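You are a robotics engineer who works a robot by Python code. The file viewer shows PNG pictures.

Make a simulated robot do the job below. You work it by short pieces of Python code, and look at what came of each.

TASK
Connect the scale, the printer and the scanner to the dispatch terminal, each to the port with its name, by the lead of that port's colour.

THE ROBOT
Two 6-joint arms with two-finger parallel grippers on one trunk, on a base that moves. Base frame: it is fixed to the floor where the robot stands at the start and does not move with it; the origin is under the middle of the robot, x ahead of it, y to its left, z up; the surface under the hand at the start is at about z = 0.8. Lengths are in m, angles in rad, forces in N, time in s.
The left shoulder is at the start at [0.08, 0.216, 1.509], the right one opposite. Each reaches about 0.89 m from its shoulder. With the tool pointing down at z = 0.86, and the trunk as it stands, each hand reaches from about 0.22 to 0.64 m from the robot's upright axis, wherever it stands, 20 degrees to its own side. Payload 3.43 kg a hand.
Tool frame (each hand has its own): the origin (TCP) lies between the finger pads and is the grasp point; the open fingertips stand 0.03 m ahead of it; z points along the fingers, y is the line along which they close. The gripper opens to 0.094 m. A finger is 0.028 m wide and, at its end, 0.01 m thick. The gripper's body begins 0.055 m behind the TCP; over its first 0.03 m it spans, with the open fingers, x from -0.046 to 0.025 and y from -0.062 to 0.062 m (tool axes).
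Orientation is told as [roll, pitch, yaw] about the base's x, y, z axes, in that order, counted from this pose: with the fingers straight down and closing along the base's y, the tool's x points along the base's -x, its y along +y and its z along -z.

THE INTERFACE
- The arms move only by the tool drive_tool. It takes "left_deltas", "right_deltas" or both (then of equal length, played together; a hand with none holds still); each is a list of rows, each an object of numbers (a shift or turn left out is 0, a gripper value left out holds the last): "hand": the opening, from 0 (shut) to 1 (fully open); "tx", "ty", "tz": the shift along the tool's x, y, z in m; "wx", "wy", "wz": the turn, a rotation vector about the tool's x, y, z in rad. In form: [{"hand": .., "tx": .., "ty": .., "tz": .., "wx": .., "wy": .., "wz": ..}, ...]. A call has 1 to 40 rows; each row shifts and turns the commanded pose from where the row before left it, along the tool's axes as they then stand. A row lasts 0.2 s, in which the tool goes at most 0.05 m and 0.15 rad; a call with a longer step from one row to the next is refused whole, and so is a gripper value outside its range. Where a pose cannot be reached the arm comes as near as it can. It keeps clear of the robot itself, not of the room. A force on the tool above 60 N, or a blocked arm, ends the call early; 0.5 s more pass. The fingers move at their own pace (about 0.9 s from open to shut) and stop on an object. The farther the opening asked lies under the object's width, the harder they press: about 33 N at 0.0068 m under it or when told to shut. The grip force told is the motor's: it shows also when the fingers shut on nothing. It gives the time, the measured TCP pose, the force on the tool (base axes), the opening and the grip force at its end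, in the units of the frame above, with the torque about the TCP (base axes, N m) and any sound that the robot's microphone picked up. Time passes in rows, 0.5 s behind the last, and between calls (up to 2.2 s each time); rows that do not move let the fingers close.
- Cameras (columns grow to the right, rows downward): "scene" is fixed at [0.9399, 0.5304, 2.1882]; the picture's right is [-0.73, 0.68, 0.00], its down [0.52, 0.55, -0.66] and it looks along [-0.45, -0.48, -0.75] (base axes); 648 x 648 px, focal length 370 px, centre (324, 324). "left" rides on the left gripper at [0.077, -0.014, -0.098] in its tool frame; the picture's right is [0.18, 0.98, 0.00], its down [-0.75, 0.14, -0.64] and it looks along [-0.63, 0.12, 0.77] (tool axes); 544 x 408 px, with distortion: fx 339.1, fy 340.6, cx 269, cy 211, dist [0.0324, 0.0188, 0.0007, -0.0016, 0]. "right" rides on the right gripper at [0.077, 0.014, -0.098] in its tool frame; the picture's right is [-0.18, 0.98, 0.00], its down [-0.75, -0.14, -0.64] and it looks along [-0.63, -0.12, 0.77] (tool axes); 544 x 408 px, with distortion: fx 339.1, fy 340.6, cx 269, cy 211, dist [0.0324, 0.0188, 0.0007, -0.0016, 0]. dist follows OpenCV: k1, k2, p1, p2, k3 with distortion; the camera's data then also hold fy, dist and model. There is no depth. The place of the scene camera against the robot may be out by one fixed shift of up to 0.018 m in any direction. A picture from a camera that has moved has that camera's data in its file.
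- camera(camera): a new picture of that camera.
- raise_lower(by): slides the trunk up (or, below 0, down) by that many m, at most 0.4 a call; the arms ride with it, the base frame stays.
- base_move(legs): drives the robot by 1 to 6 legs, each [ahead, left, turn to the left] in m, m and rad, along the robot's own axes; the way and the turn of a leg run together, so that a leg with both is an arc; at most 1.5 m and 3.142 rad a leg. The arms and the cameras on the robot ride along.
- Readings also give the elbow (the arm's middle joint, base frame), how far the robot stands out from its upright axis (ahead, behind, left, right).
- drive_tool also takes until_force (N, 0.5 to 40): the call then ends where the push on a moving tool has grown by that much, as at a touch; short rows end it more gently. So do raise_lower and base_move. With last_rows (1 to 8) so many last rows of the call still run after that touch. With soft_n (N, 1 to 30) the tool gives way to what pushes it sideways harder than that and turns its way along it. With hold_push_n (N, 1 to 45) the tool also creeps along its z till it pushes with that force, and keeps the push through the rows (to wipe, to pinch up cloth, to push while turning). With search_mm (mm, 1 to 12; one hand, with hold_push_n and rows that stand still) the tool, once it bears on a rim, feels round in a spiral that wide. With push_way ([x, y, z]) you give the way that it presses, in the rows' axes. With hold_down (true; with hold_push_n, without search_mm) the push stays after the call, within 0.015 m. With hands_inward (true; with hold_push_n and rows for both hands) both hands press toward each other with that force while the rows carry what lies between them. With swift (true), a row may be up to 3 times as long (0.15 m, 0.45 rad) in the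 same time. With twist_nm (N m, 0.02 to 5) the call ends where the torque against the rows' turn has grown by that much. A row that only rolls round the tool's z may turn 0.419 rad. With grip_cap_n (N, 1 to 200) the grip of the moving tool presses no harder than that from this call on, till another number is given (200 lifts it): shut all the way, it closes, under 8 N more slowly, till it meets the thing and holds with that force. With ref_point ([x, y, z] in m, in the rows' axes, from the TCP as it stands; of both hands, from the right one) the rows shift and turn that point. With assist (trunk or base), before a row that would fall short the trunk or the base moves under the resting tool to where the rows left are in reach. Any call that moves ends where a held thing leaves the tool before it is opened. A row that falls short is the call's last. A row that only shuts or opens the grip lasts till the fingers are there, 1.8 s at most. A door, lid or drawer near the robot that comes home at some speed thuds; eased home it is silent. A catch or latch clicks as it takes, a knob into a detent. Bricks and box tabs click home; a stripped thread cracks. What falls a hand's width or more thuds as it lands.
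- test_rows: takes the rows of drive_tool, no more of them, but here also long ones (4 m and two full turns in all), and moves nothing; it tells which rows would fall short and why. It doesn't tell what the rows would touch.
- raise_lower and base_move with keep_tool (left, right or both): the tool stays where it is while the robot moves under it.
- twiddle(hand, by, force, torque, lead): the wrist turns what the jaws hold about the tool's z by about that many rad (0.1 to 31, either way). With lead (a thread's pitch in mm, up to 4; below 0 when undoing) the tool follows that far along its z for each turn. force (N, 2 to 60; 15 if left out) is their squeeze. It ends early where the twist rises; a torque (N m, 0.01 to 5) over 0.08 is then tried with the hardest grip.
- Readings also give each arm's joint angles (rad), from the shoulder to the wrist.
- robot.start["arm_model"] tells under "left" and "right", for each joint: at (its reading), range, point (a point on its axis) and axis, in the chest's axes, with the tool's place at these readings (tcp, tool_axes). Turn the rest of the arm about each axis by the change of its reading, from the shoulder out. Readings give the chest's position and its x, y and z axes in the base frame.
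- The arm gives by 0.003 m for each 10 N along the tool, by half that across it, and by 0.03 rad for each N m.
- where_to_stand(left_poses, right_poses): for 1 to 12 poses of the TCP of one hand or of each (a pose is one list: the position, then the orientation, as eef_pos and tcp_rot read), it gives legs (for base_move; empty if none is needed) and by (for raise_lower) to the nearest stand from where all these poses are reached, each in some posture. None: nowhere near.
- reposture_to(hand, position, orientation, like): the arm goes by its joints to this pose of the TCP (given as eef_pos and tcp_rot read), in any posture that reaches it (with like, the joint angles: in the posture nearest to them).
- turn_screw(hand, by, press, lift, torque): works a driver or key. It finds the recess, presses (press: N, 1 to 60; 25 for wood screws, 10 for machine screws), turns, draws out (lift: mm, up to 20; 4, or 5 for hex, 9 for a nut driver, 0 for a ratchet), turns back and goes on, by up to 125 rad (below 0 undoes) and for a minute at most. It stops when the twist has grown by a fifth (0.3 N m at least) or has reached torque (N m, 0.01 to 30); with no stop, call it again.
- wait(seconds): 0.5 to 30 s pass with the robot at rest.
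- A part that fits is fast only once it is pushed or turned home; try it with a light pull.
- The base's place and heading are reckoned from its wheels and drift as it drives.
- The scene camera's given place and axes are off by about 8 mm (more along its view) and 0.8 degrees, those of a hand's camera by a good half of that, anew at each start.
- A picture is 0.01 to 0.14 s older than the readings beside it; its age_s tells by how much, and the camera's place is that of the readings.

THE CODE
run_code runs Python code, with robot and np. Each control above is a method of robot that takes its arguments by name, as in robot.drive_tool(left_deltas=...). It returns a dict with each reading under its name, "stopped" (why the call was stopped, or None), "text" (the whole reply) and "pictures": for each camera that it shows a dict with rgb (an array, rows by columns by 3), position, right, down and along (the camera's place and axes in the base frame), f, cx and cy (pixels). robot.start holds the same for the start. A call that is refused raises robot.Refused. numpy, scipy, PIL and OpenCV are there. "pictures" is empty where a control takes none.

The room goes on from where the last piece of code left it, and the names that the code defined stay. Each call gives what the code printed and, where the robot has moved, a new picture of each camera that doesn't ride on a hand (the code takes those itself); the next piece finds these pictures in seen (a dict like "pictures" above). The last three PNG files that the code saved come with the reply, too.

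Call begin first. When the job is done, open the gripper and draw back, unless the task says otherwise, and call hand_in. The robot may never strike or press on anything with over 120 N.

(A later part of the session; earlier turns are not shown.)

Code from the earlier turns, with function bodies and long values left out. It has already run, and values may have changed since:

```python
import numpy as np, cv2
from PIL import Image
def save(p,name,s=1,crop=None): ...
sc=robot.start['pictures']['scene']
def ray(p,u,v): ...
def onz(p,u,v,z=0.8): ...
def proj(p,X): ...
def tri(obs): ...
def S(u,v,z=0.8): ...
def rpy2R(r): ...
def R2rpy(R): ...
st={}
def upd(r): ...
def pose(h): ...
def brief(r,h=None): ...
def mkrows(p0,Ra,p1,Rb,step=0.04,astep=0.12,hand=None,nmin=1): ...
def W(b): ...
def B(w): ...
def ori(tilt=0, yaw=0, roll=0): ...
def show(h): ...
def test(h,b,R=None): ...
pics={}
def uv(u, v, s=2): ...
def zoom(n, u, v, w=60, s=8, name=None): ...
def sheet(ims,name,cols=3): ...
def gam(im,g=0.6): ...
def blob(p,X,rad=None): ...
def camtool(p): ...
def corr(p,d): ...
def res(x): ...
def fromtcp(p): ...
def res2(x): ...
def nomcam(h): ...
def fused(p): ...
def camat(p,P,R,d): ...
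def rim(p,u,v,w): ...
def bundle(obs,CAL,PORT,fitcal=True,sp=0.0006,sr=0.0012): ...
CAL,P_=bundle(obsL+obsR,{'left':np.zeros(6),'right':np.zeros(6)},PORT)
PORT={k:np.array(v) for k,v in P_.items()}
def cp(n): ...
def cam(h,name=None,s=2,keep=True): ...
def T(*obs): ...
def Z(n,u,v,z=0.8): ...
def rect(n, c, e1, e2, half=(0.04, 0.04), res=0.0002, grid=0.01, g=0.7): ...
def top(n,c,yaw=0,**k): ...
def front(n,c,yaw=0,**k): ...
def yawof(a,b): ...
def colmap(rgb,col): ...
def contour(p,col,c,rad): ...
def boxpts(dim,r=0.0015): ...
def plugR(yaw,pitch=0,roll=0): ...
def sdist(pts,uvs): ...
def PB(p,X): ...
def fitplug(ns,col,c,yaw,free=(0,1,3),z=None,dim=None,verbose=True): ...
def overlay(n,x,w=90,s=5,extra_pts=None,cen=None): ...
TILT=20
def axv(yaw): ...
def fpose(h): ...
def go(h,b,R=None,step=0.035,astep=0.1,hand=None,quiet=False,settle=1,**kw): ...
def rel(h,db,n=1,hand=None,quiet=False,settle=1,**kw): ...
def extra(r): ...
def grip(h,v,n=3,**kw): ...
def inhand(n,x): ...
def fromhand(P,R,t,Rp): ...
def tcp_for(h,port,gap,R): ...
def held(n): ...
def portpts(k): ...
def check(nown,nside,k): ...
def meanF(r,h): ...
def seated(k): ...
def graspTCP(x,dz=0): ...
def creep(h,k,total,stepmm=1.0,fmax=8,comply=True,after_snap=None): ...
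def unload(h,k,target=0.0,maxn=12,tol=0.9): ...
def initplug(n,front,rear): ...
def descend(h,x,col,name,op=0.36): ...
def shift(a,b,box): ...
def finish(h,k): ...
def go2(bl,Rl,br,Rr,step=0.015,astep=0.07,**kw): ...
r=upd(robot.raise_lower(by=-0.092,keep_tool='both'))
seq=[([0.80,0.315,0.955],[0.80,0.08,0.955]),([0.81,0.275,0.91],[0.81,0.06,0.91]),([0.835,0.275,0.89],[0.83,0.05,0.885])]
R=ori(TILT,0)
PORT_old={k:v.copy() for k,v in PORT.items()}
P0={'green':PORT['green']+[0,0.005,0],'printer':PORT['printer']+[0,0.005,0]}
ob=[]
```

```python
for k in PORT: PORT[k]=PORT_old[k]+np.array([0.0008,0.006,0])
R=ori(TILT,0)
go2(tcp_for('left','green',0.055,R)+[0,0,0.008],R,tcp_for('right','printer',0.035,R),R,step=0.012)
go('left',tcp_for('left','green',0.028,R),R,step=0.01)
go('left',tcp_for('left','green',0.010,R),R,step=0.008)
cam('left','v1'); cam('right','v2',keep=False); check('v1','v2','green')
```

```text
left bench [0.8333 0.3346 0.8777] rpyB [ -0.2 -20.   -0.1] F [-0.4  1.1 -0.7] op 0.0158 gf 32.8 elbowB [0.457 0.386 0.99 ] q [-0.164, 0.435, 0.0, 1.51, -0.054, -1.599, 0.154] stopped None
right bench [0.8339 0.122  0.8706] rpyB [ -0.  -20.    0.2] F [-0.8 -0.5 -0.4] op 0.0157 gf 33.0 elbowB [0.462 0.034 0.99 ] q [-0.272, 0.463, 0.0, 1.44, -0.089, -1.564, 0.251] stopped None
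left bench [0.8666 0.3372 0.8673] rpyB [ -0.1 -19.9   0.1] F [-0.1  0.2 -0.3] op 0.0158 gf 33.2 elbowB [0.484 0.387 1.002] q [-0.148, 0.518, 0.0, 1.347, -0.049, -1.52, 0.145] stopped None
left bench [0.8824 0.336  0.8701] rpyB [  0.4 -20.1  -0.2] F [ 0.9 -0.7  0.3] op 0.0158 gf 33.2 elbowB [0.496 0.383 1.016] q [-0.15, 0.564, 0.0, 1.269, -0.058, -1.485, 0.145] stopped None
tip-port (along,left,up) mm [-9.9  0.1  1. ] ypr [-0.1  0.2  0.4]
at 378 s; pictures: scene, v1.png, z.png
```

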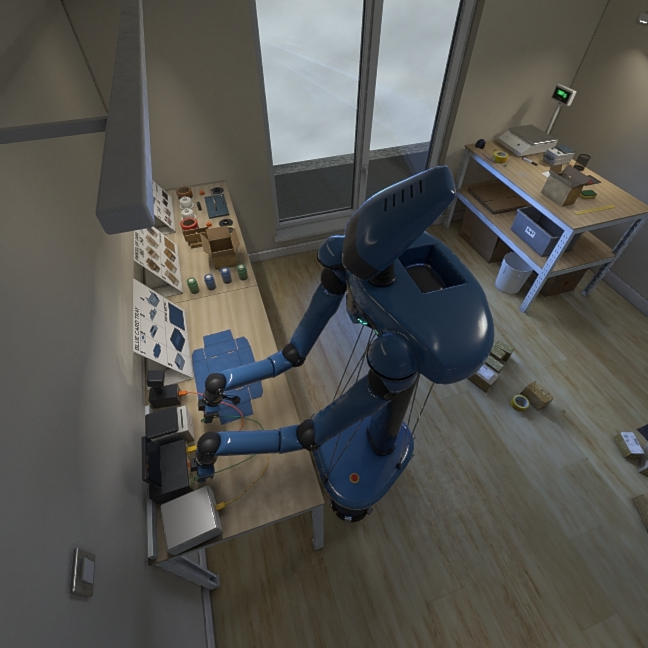

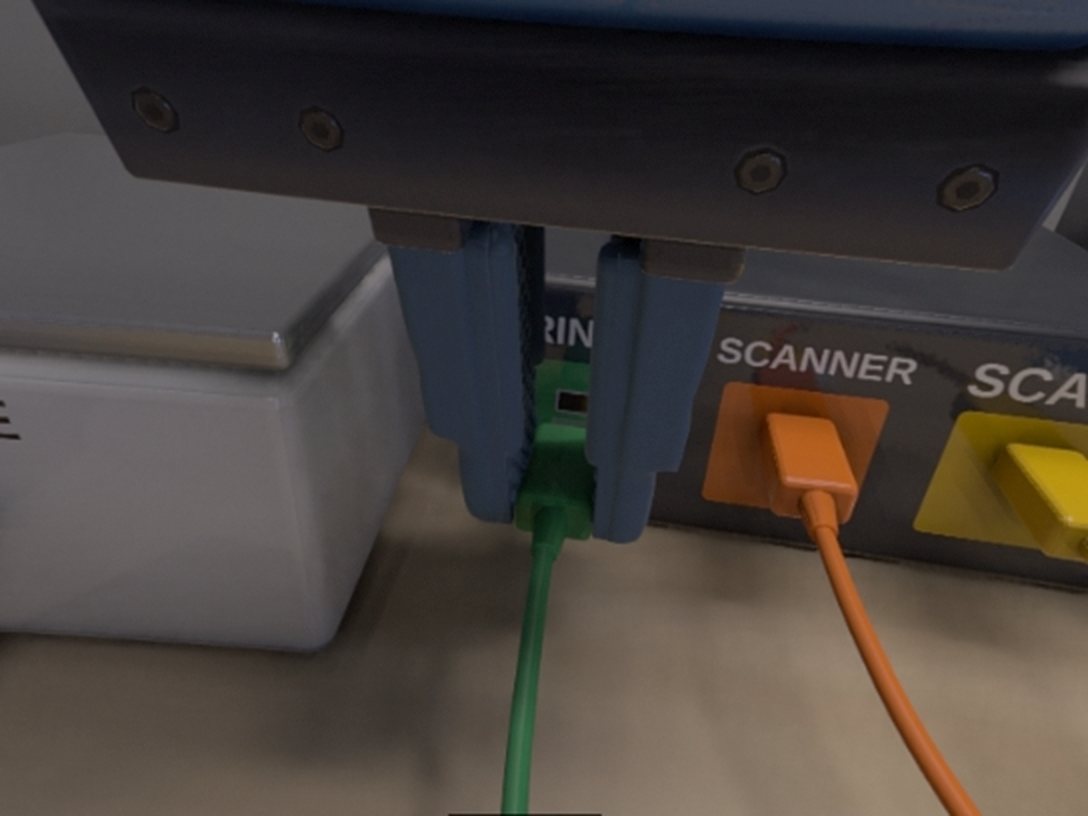

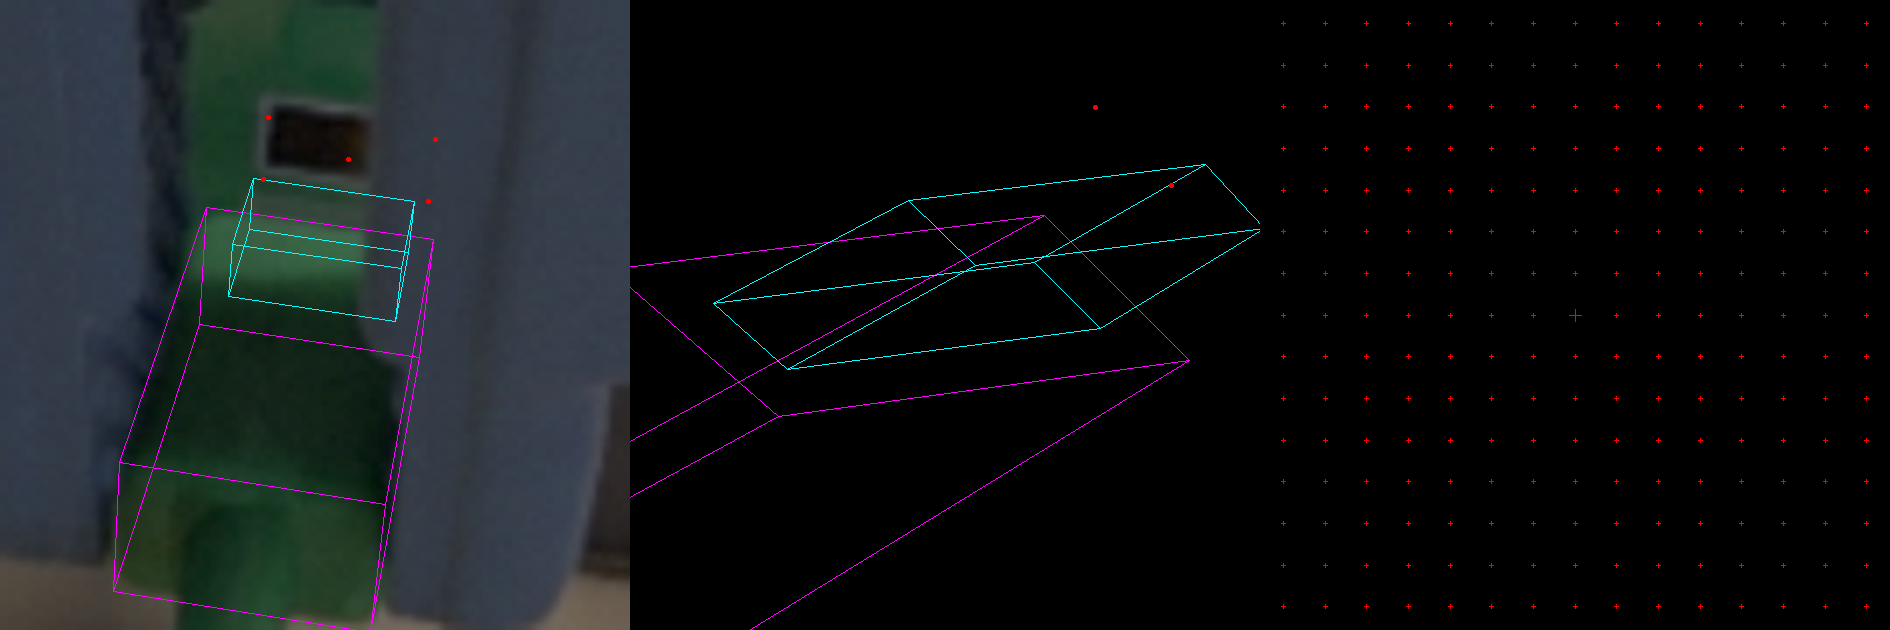

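```python
rel('left',[0.007,-0.0002,0.0],n=3)
creep('left','green',14,1.0,6)
cam('left','v3',keep=False); check('v3',None,'green')
```

```text
left bench [0.8876 0.3358 0.8687] rpyB [  0.4 -20.1  -0.2] F [ 0.2 -0.7  0.2] op 0.0158 gf 33.0 elbowB [0.504 0.384 1.019] q [-0.148, 0.585, 0.0, 1.23, -0.058, -1.47, 0.145] stopped None
1.0 tip [-3.4 -0.1 -0.6] F [-0.3  0.1 -0.3] op 0.0158 None []
2.0 tip [-2.  -0.8 -0.8] F [ 0.3 -0.3  0.1] op 0.0158 None []
3.0 tip [-0.9 -0.5 -0.3] F [-0.7 -0.2  1.2] op 0.0158 None []
4.0 tip [0.4 0.4 0.5] F [-1.9 -0.   1.2] op 0.0158 None []
5.0 tip [0.9 0.3 0.5] F [-2.5  0.1  0.6] op 0.0158 None []
6.0 tip [ 0.9 -1.   1.2] F [-2.8  0.9  0.9] op 0.0158 None []
7.0 tip [ 2.1 -0.1  0.2] F [-3.8  0.5  1.2] op 0.0158 None []
8.0 tip [ 2.2 -0.3  0.3] F [-4.9 -0.2  0.7] op 0.0158 None []
9.0 tip [2.2 0.  1. ] F [-6.7  1.4  1. ] op 0.0158 None []
tip-port (along,left,up) mm [2.2 0.  1. ] ypr [ 0.1 -0.3  0.5]
at 387 s; pictures: scene, z.png
```

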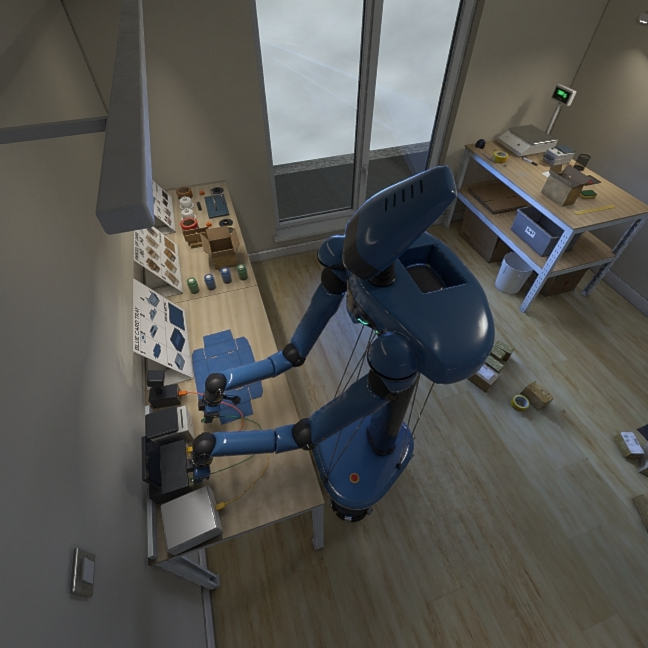

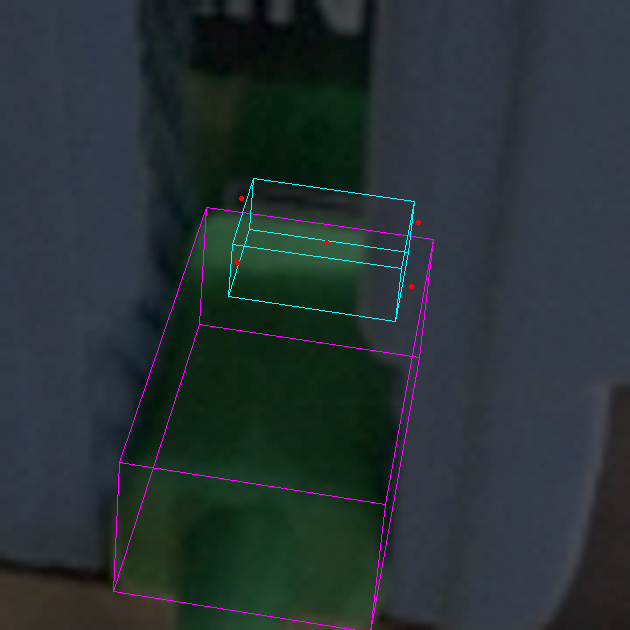

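```python
sn=creep('left','green',20,1.0,13.5); print(sn)
if sn:
    finish('left','green')
    cam('left','v5')
    R=ori(TILT,0.2)
    go('right',tcp_for('right','printer',0.010,R),R,step=0.008)
    b,Rr=[0.80,0.30,0.905],ori(30,-55)
    t=test('left',b,Rr); print(t)
    if 'every' in t: go('left',b,Rr,hand=0.6)
    cam('right','w1',keep=False); cam('left','w2'); check('w1','w2','printer')
```

```text
1.0 tip [ 2.8 -0.2  0.5] F [-7.4  2.2  1. ] op 0.0158 None []
2.0 tip [ 2.9 -0.2  0.8] F [-8.4  1.2  1.7] op 0.0158 None []
3.0 tip [ 2.9 -0.1  0.8] F [-9.   0.8  2. ] op 0.0158 None []
4.0 tip [ 3.8 -0.3  0.2] F [-9.7 -0.3  1.9] op 0.0158 None []
5.0 tip [ 3.9 -0.1  0.2] F [-10.7  -0.1   0.1] op 0.0158 None []
6.0 tip [ 7.1 -0.4  0.5] F [-9.   0.2 -0.6] op 0.0158 None ['heard: snap']
7.0 tip [ 7.3 -0.4  0.5] F [-8.7  0.8 -0.3] op 0.0158 None []
8.0 tip [ 7.3 -0.4  0.5] F [-9.1  0.5 -0.5] op 0.0158 None []
9.0 tip [ 8.2 -0.  -0.6] F [-9.9  1.3  1.5] op 0.0158 None []
10.0 tip [ 8.2 -0.7 -0.5] F [-11.9   0.1   0.8] op 0.0158 None []
11.0 tip [ 8.6 -0.4 -0.2] F [-14.3  -0.9   0.9] op 0.0158 None []
True
tip [ 8.6 -0.5 -0.2] F [-14.1  -1.    0.5]
tip [ 8.9 -0.8 -0.3] F [-9.6 -0.9  0. ]
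tip [ 9.2 -0.7 -0.5] F [-5.4 -0.4 -0.7]
tip [ 8.4  0.1 -0.1] F [-3.2  0.3 -1.3]
tip [ 8.6 -0.9  0.6] F [ 1.3 -0.3 -1.2]
neutral
tip [ 8.6 -0.8  0.6] F [ 2.  -0.7 -1.3]
tip [ 8.7 -0.7  0.6] F [-0.4 -0.5 -1.5]
tip [ 8.5 -0.6 -0.1] F [-1.1 -0.5 -1.8]
tip [ 8.5 -0.7 -0.2] F [-1.4 -0.  -1.8]
tip [ 8.5 -0.5 -0.6] F [-1.4 -0.3  0.2]
left bench [0.9007 0.336  0.8691] rpyB [  0.4 -20.1  -0.2] F [0.4 0.3 0.3] op 0.0308 gf 0.0 elbowB [0.516 0.382 1.03 ] q [-0.145, 0.625, 0.0, 1.161, -0.056, -1.44, 0.143] stopped None
  >> left_mean force: [-0.33, 0.22, 0.04]
  >> right_mean force: [0.38, 0.13, 0.16]
left bench [0.8868 0.336  0.903 ] rpyB [  0.4 -20.1  -0.2] F [-0.  -0.2  0. ] op 0.0308 gf 0.0 elbowB [0.51  0.383 1.026] q [-0.148, 0.604, 0.0, 1.311, -0.056, -1.567, 0.14] stopped None
left bench [0.849  0.3346 0.9151] rpyB [  0.4 -20.1  -0.2] F [ 0.2 -0.1 -0.3] op 0.0308 gf 0.1 elbowB [0.476 0.383 1.003] q [-0.161, 0.501, 0.0, 1.524, -0.061, -1.679, 0.143] stopped None
right bench [0.8619 0.122  0.8686] rpyB [ -0.1 -19.8   0.2] F [-0.1  0.2 -0.5] op 0.0157 gf 33.1 elbowB [0.485 0.039 1.011] q [-0.26, 0.541, 0.0, 1.311, -0.086, -1.511, 0.243] stopped None
every row is in reach
left bench [0.7991 0.3006 0.9043] rpyB [ -0.1 -29.9 -54.7] F [-0.2 -0.2  0.6] op 0.0568 gf 0.1 elbowB [0.437 0.406 0.978] q [-0.068, 0.363, 0.0, 1.662, 0.4, -1.667, -0.775] stopped None
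tip-port (along,left,up) mm [-8.6  0.6 -0.4] ypr [0.3 0.  0. ]
at 414 s; pictures: scene, v5.png, w2.png, z.png
```

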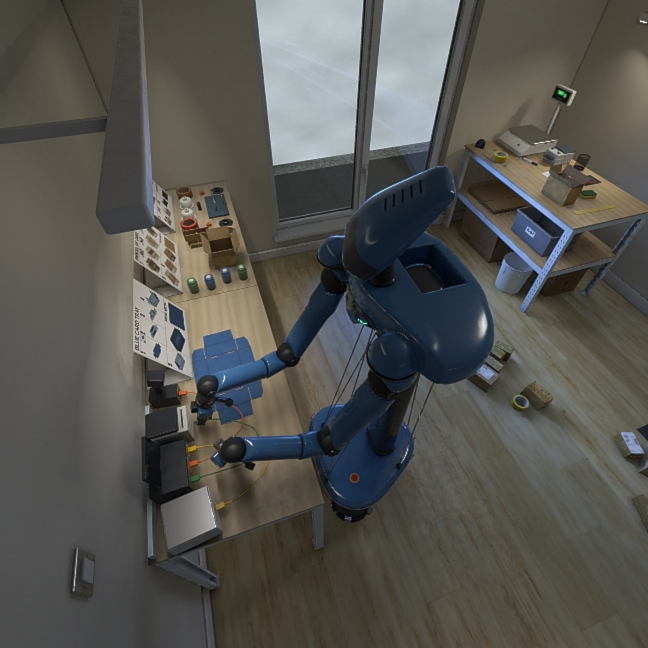

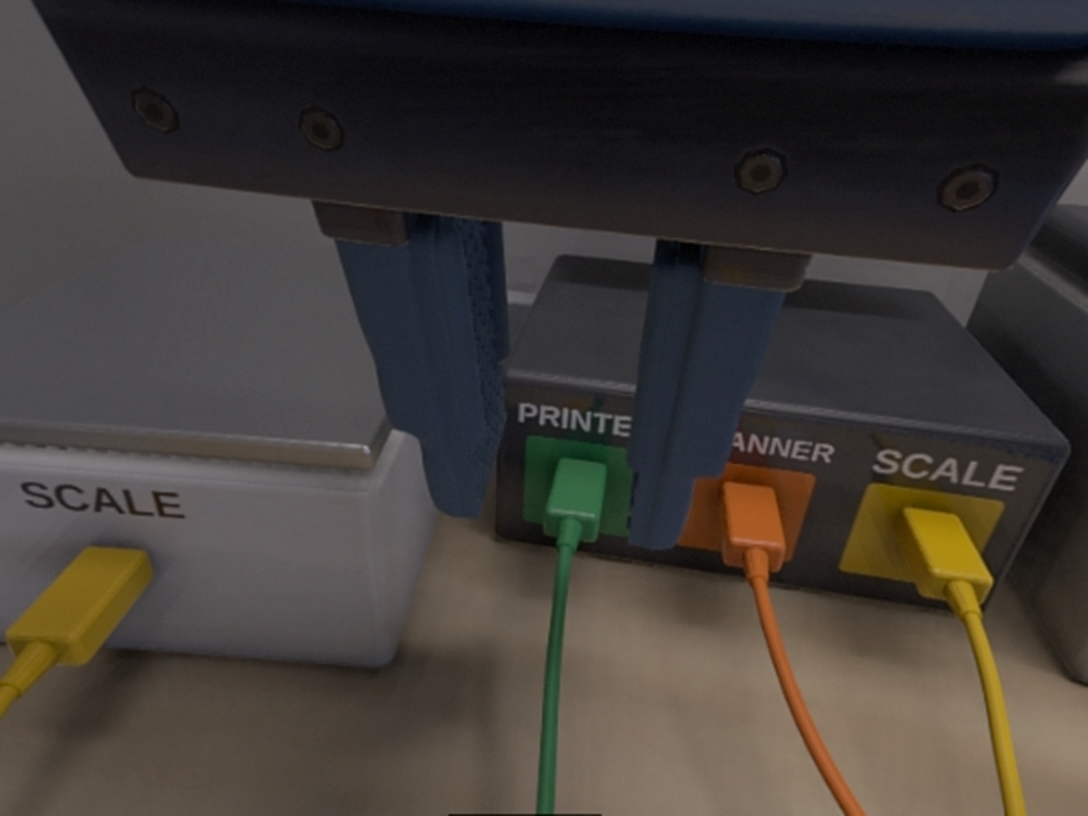

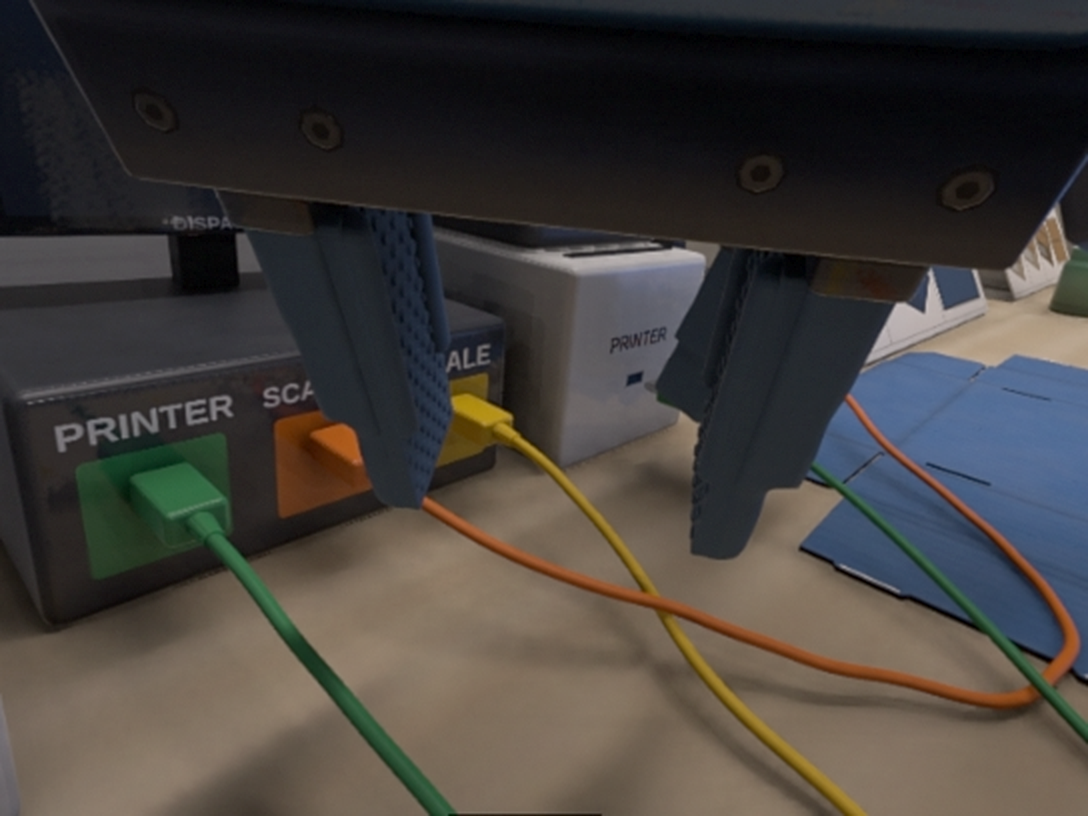

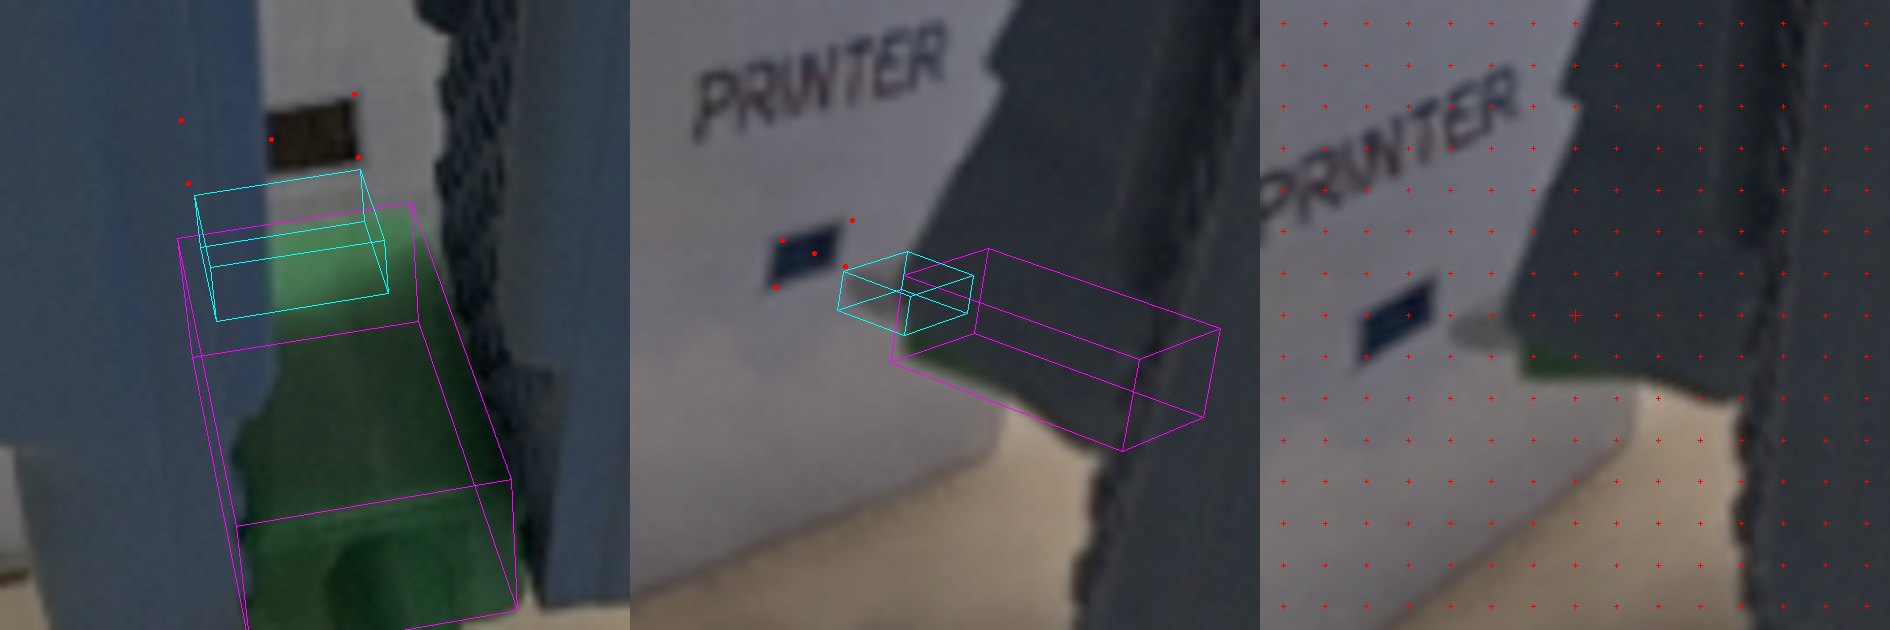

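```python
rel('right',[0.006,-0.0002,0.0],n=3)
creep('right','printer',14,1.0,6)
cam('right','w3',keep=False); cam('left','w4',keep=False); check('w3','w4','printer')
```

```text
right bench [0.8676 0.1223 0.8685] rpyB [ -0.1 -19.9   0.3] F [ 0.1  0.6 -0.7] op 0.0157 gf 33.3 elbowB [0.492 0.043 1.014] q [-0.257, 0.559, 0.0, 1.276, -0.084, -1.494, 0.241] stopped None
1.0 tip [-1.6  0.6  0. ] F [ 0.5  0.5 -0.1] op 0.0157 None []
2.0 tip [-1.6  0.6  0. ] F [-0.1  0.2 -0.4] op 0.0157 None []
3.0 tip [ 0.5  1.3 -0.8] F [ 0.3 -0.2 -0.3] op 0.0157 None []
4.0 tip [ 0.8  1.3 -0.4] F [-0.5 -0.1  0.2] op 0.0157 None []
5.0 tip [ 1.6  0.2 -0.2] F [-1.   0.4 -2.3] op 0.0157 None []
6.0 tip [ 2.7 -0.4 -0. ] F [-2.1  0.3 -2.5] op 0.0157 None []
7.0 tip [ 3.3 -0.2 -0.9] F [-3.  -0.6 -0.2] op 0.0157 None []
8.0 tip [ 3.7 -0.2 -0.7] F [-3.7 -0.5  0.2] op 0.0157 None []
9.0 tip [ 3.7  0.1 -0.8] F [-4.1  0.1 -0.1] op 0.0157 None []
10.0 tip [ 5.9  0.4 -0.9] F [-6.4  0.3 -0.1] op 0.0157 None []
tip-port (along,left,up) mm [ 5.9  0.4 -0.9] ypr [ 0.2 -0.5  0. ]
at 424 s; pictures: scene, z.png
```

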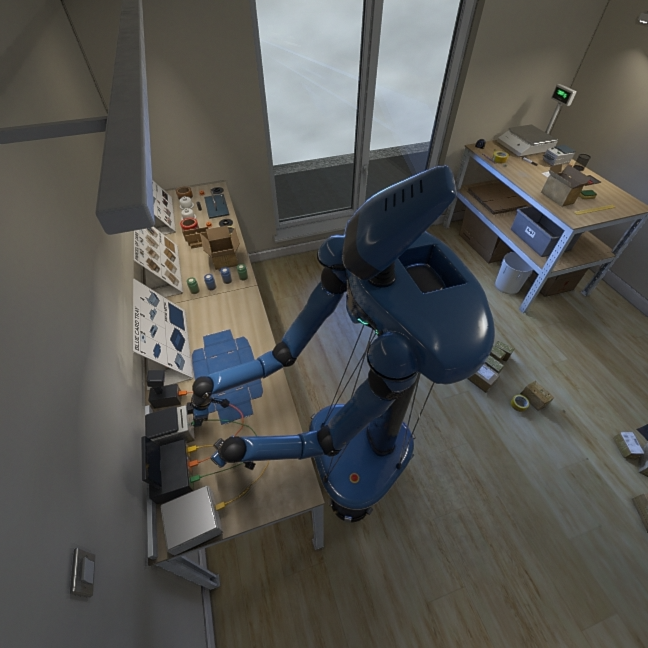

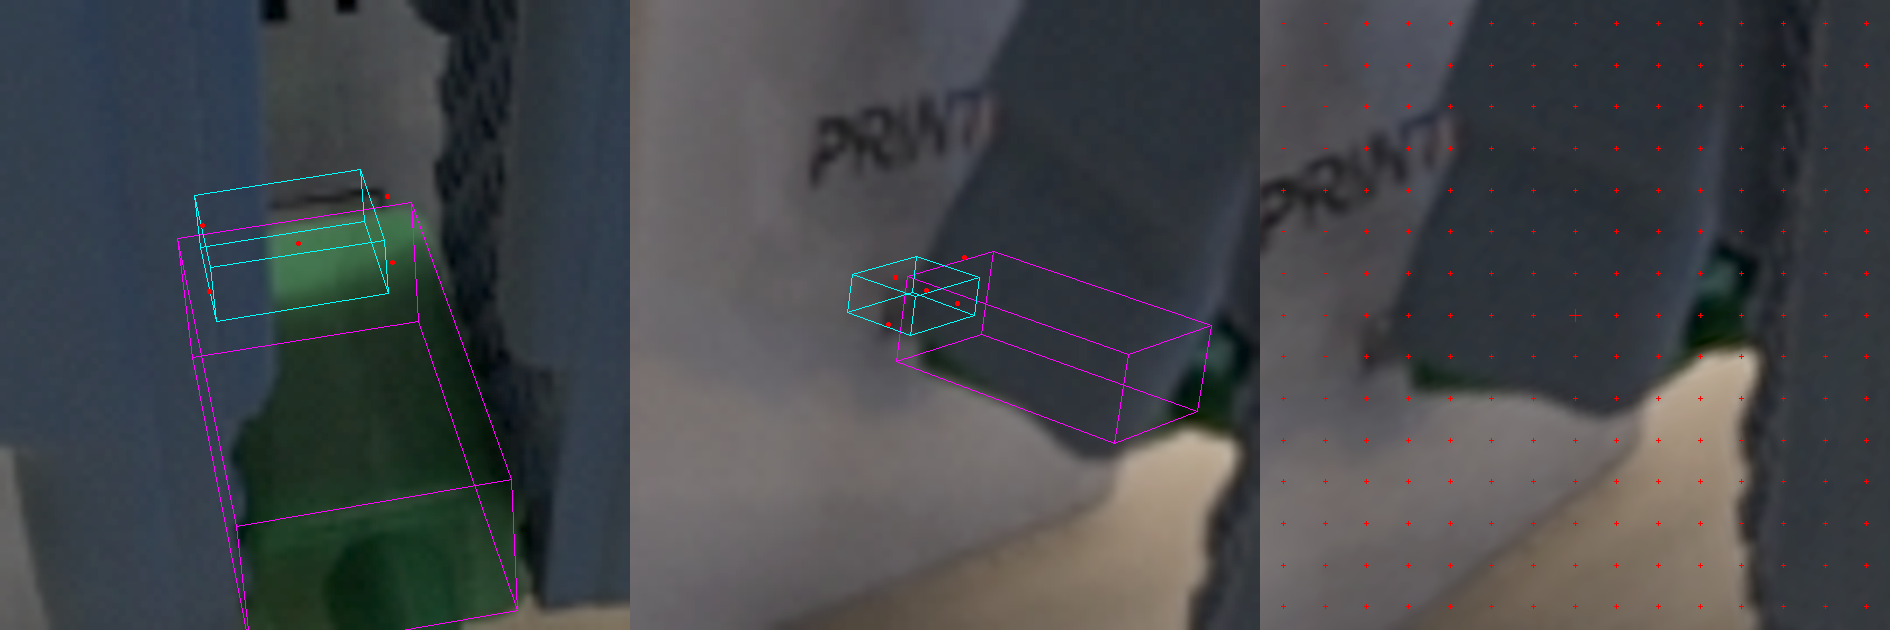

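```python
sn=creep('right','printer',14,1.0,13); print(sn)
if sn:
    finish('right','printer')
cam('right','w5'); cam('left','w6')
sheet([overlay('w5',seated('printer'),w=80,s=7),overlay('w6',seated('printer'),w=70,s=8),gam(zoom('w6',650,385,70,8),0.6)],'z.png')
```

```text
1.0 tip [ 6.3  0.1 -1. ] F [-7.7  0.  -0.1] op 0.0157 None []
2.0 tip [ 5.5  0.2 -0.7] F [-8.8  0.4  0.2] op 0.0157 None []
3.0 tip [ 6.4  0.4 -0.8] F [-10.2   0.1  -0.2] op 0.0157 None []
4.0 tip [ 6.3  0.4 -0.7] F [-10.9   0.3   0.2] op 0.0157 None []
5.0 tip [ 6.4  0.8 -0.5] F [-11.7   0.8   0.3] op 0.0157 None []
6.0 tip [ 9.2  0.4 -0.9] F [-8.9  0.5  0.4] op 0.0157 None ['heard: snap']
7.0 tip [ 9.7  0.6 -1.5] F [-9.2  0.6  0.4] op 0.0157 None []
8.0 tip [ 9.8  0.6 -1. ] F [-10.2   0.5   0.7] op 0.0157 None []
9.0 tip [10.2  0.8 -0.6] F [-12.3   1.1  -0.9] op 0.0157 None []
10.0 tip [10.2  0.8 -0.6] F [-12.5   1.1  -0.8] op 0.0157 None []
11.0 tip [10.2  0.7 -0.6] F [-15.    1.2   0.9] op 0.0157 None []
True
tip [10.3  0.7 -0.6] F [-16.1   0.2   1. ]
tip [10.3  0.9 -0.5] F [-13.3   0.4   0.5]
tip [10.4  0.9 -0.8] F [-9.1  0.3  0.2]
tip [ 9.9  0.3 -1.4] F [-4.1  0.6 -1.7]
tip [ 9.6  0.8 -0.4] F [ 0.1 -0.4 -2. ]
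tip [ 9.7  0.1 -0.9] F [ 4.   0.3 -2.2]
tip [ 9.7  0.  -0.9] F [2.5 1.2 0.1]
neutral
tip [ 9.7  0.  -0.9] F [2.5 1.5 0.4]
tip [ 9.7  0.1 -1. ] F [ 2.1 -0.2  1. ]
tip [ 9.7  0.2 -1. ] F [ 0.4 -0.6  1.7]
tip [ 9.6 -0.1 -0.6] F [-2.4  0.6 -0.3]
tip [10.4  0.6 -0.9] F [-1.   0.3  0.4]
right bench [0.8809 0.1208 0.8686] rpyB [  0.  -19.9   0.1] F [0.5 0.3 0.4] op 0.0311 gf 0.0 elbowB [0.504 0.043 1.024] q [-0.251, 0.602, 0.0, 1.201, -0.084, -1.466, 0.239] stopped None
  >> left_mean force: [-0.1, 0.04, -0.01]
  >> right_mean force: [-0.29, 0.57, 0.45]
right bench [0.8683 0.1221 0.9041] rpyB [ -0.  -19.9   0.1] F [-0.3 -0.4  0.4] op 0.0311 gf 0.1 elbowB [0.499 0.043 1.018] q [-0.257, 0.586, 0.0, 1.339, -0.086, -1.588, 0.234] stopped None
right bench [0.8293 0.1226 0.913 ] rpyB [ -0.1 -19.9   0.1] F [ 0.2  0.3 -1. ] op 0.0311 gf 0.0 elbowB [0.467 0.04  0.999] q [-0.276, 0.485, 0.0, 1.543, -0.093, -1.693, 0.244] stopped None
at 449 s; pictures: scene, w5.png, w6.png, z.png
```

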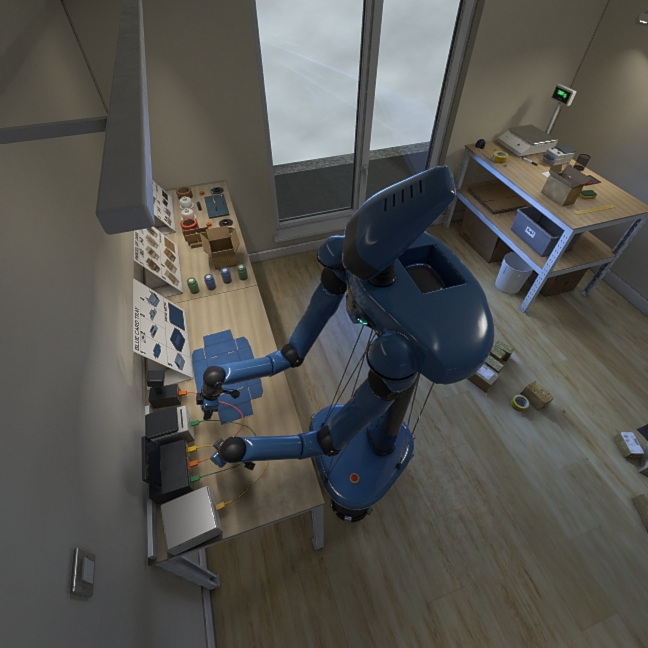

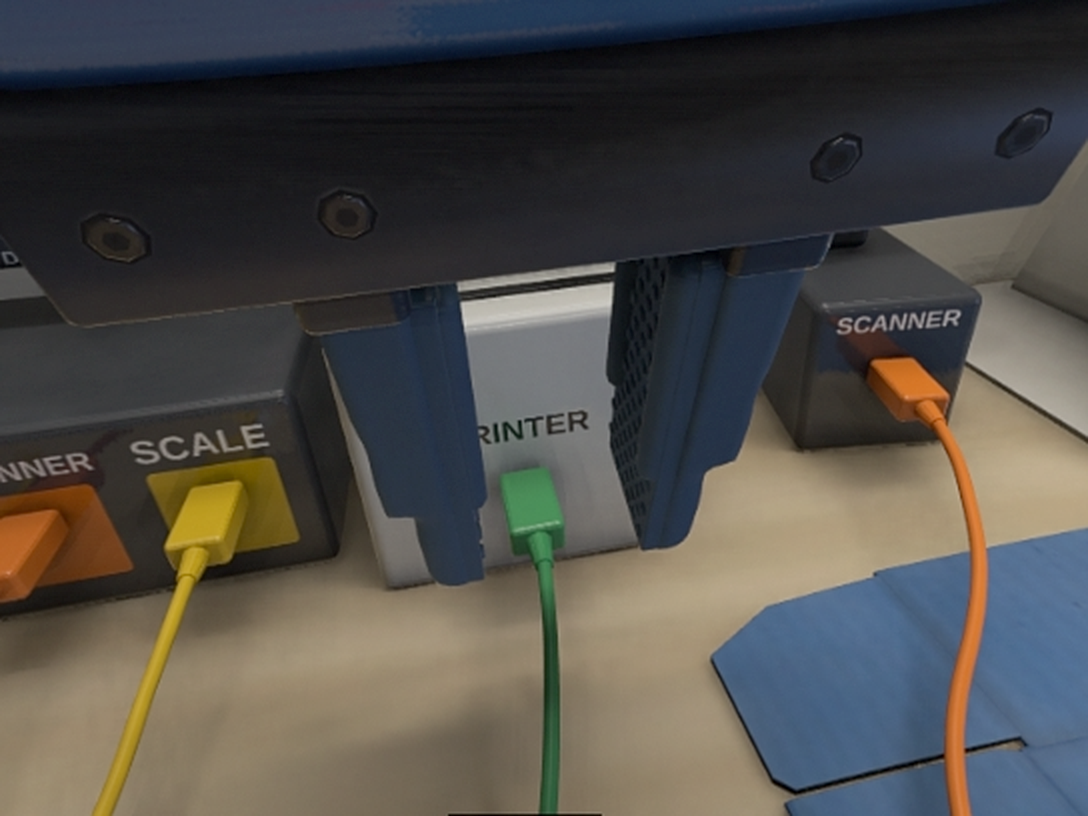

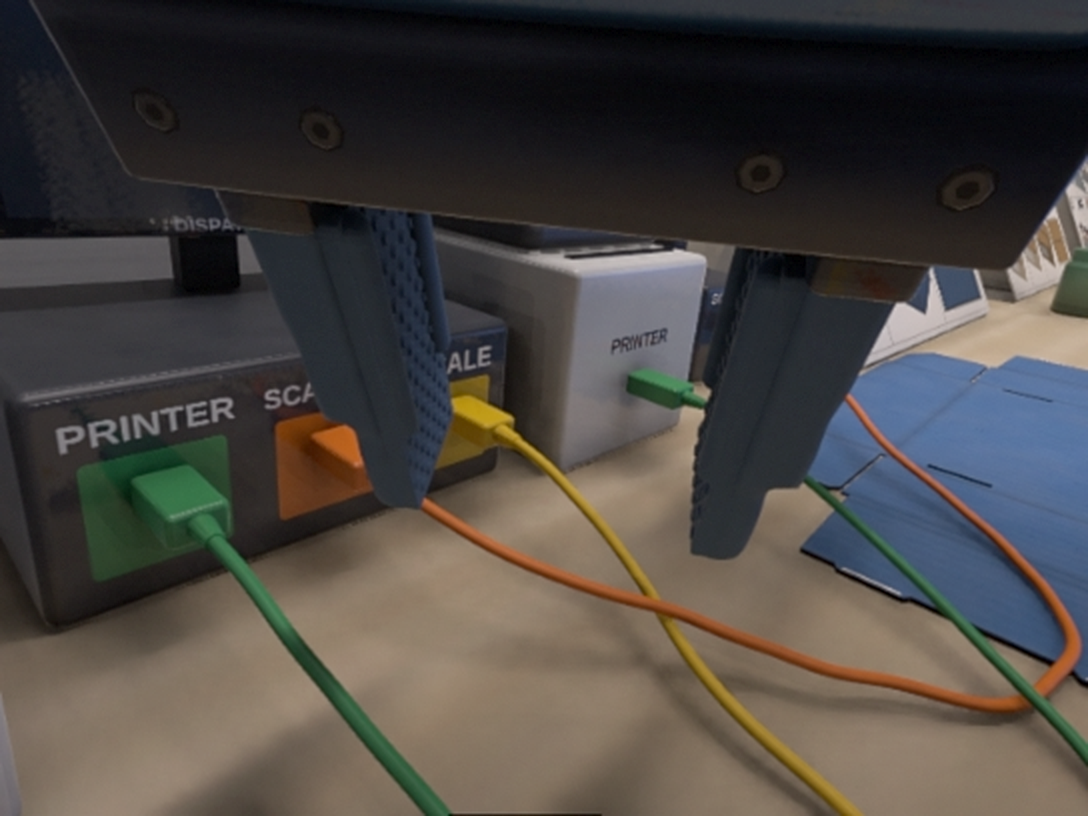

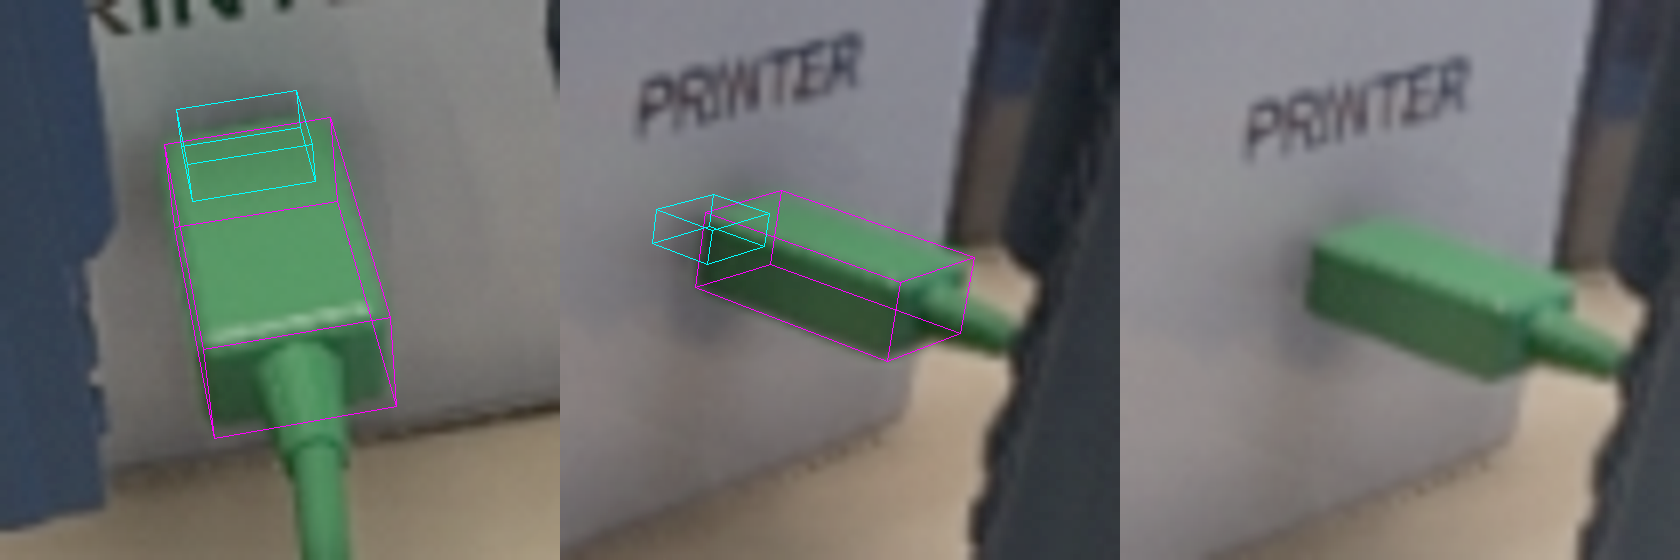

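```python
go2([0.75,0.34,0.95],ori(25,-10),[0.75,0.06,0.95],ori(25,0),step=0.02)
upd(robot.drive_tool(left_deltas=[{'hand':1.0}]*3,right_deltas=[{'hand':1.0}]*3))
cam('left','y1');cam('right','y2',keep=False)
r=upd(robot.raise_lower(by=0.18)); extra(r)
r=upd(robot.base_move(legs=[[-0.28,0,0]])); extra(r)
upd(robot.wait(seconds=3)); show('left');show('right')
sn_=robot.camera(camera='scene')['pictures']['scene']
box=(120,170,340,570)
sheet([gam(Image.fromarray(p['rgb']).crop(box).resize((660,1200),Image.LANCZOS),0.8) for p in (sc,sn_)],'z.png')
gam(Image.fromarray(pics['y2']['rgb']).rotate(180).resize((1088,816),Image.LANCZOS),0.8).save('y2.png')
```

```text
left bench [0.7498 0.3398 0.9505] rpyB [  0.  -25.1  -9.9] F [ 0.3  0.4 -0.4] op 0.0568 gf 0.0 elbowB [0.402 0.398 0.962] q [-0.157, 0.253, 0.0, 2.018, 0.005, -1.831, -0.01] stopped None
right bench [0.7498 0.0602 0.9506] rpyB [  0.1 -25.   -0.2] F [-1.1  0.6 -0.4] op 0.0311 gf 0.0 elbowB [0.398 0.011 0.96 ] q [-0.19, 0.26, 0.0, 2.007, -0.082, -1.84, 0.152] stopped None
left bench [0.479  0.3416 1.1296] rpyB [  0.1 -25.2  -9.6] F [-0.6  0.6  0.1] op 0.0939 gf 0.1 elbowB [0.129 0.397 1.138] q [-0.155, 0.257, 0.0, 2.021, 0.005, -1.84, -0.01] stopped None
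right bench [0.4796 0.0619 1.1297] rpyB [  0.1 -24.9  -0.1] F [ 0.2  1.2 -0.1] op 0.0939 gf 0.0 elbowB [0.133 0.012 1.139] q [-0.192, 0.265, 0.0, 2.011, -0.084, -1.848, 0.154] stopped None
at 462 s; pictures: scene, y1.png, z.png, y2.png
```

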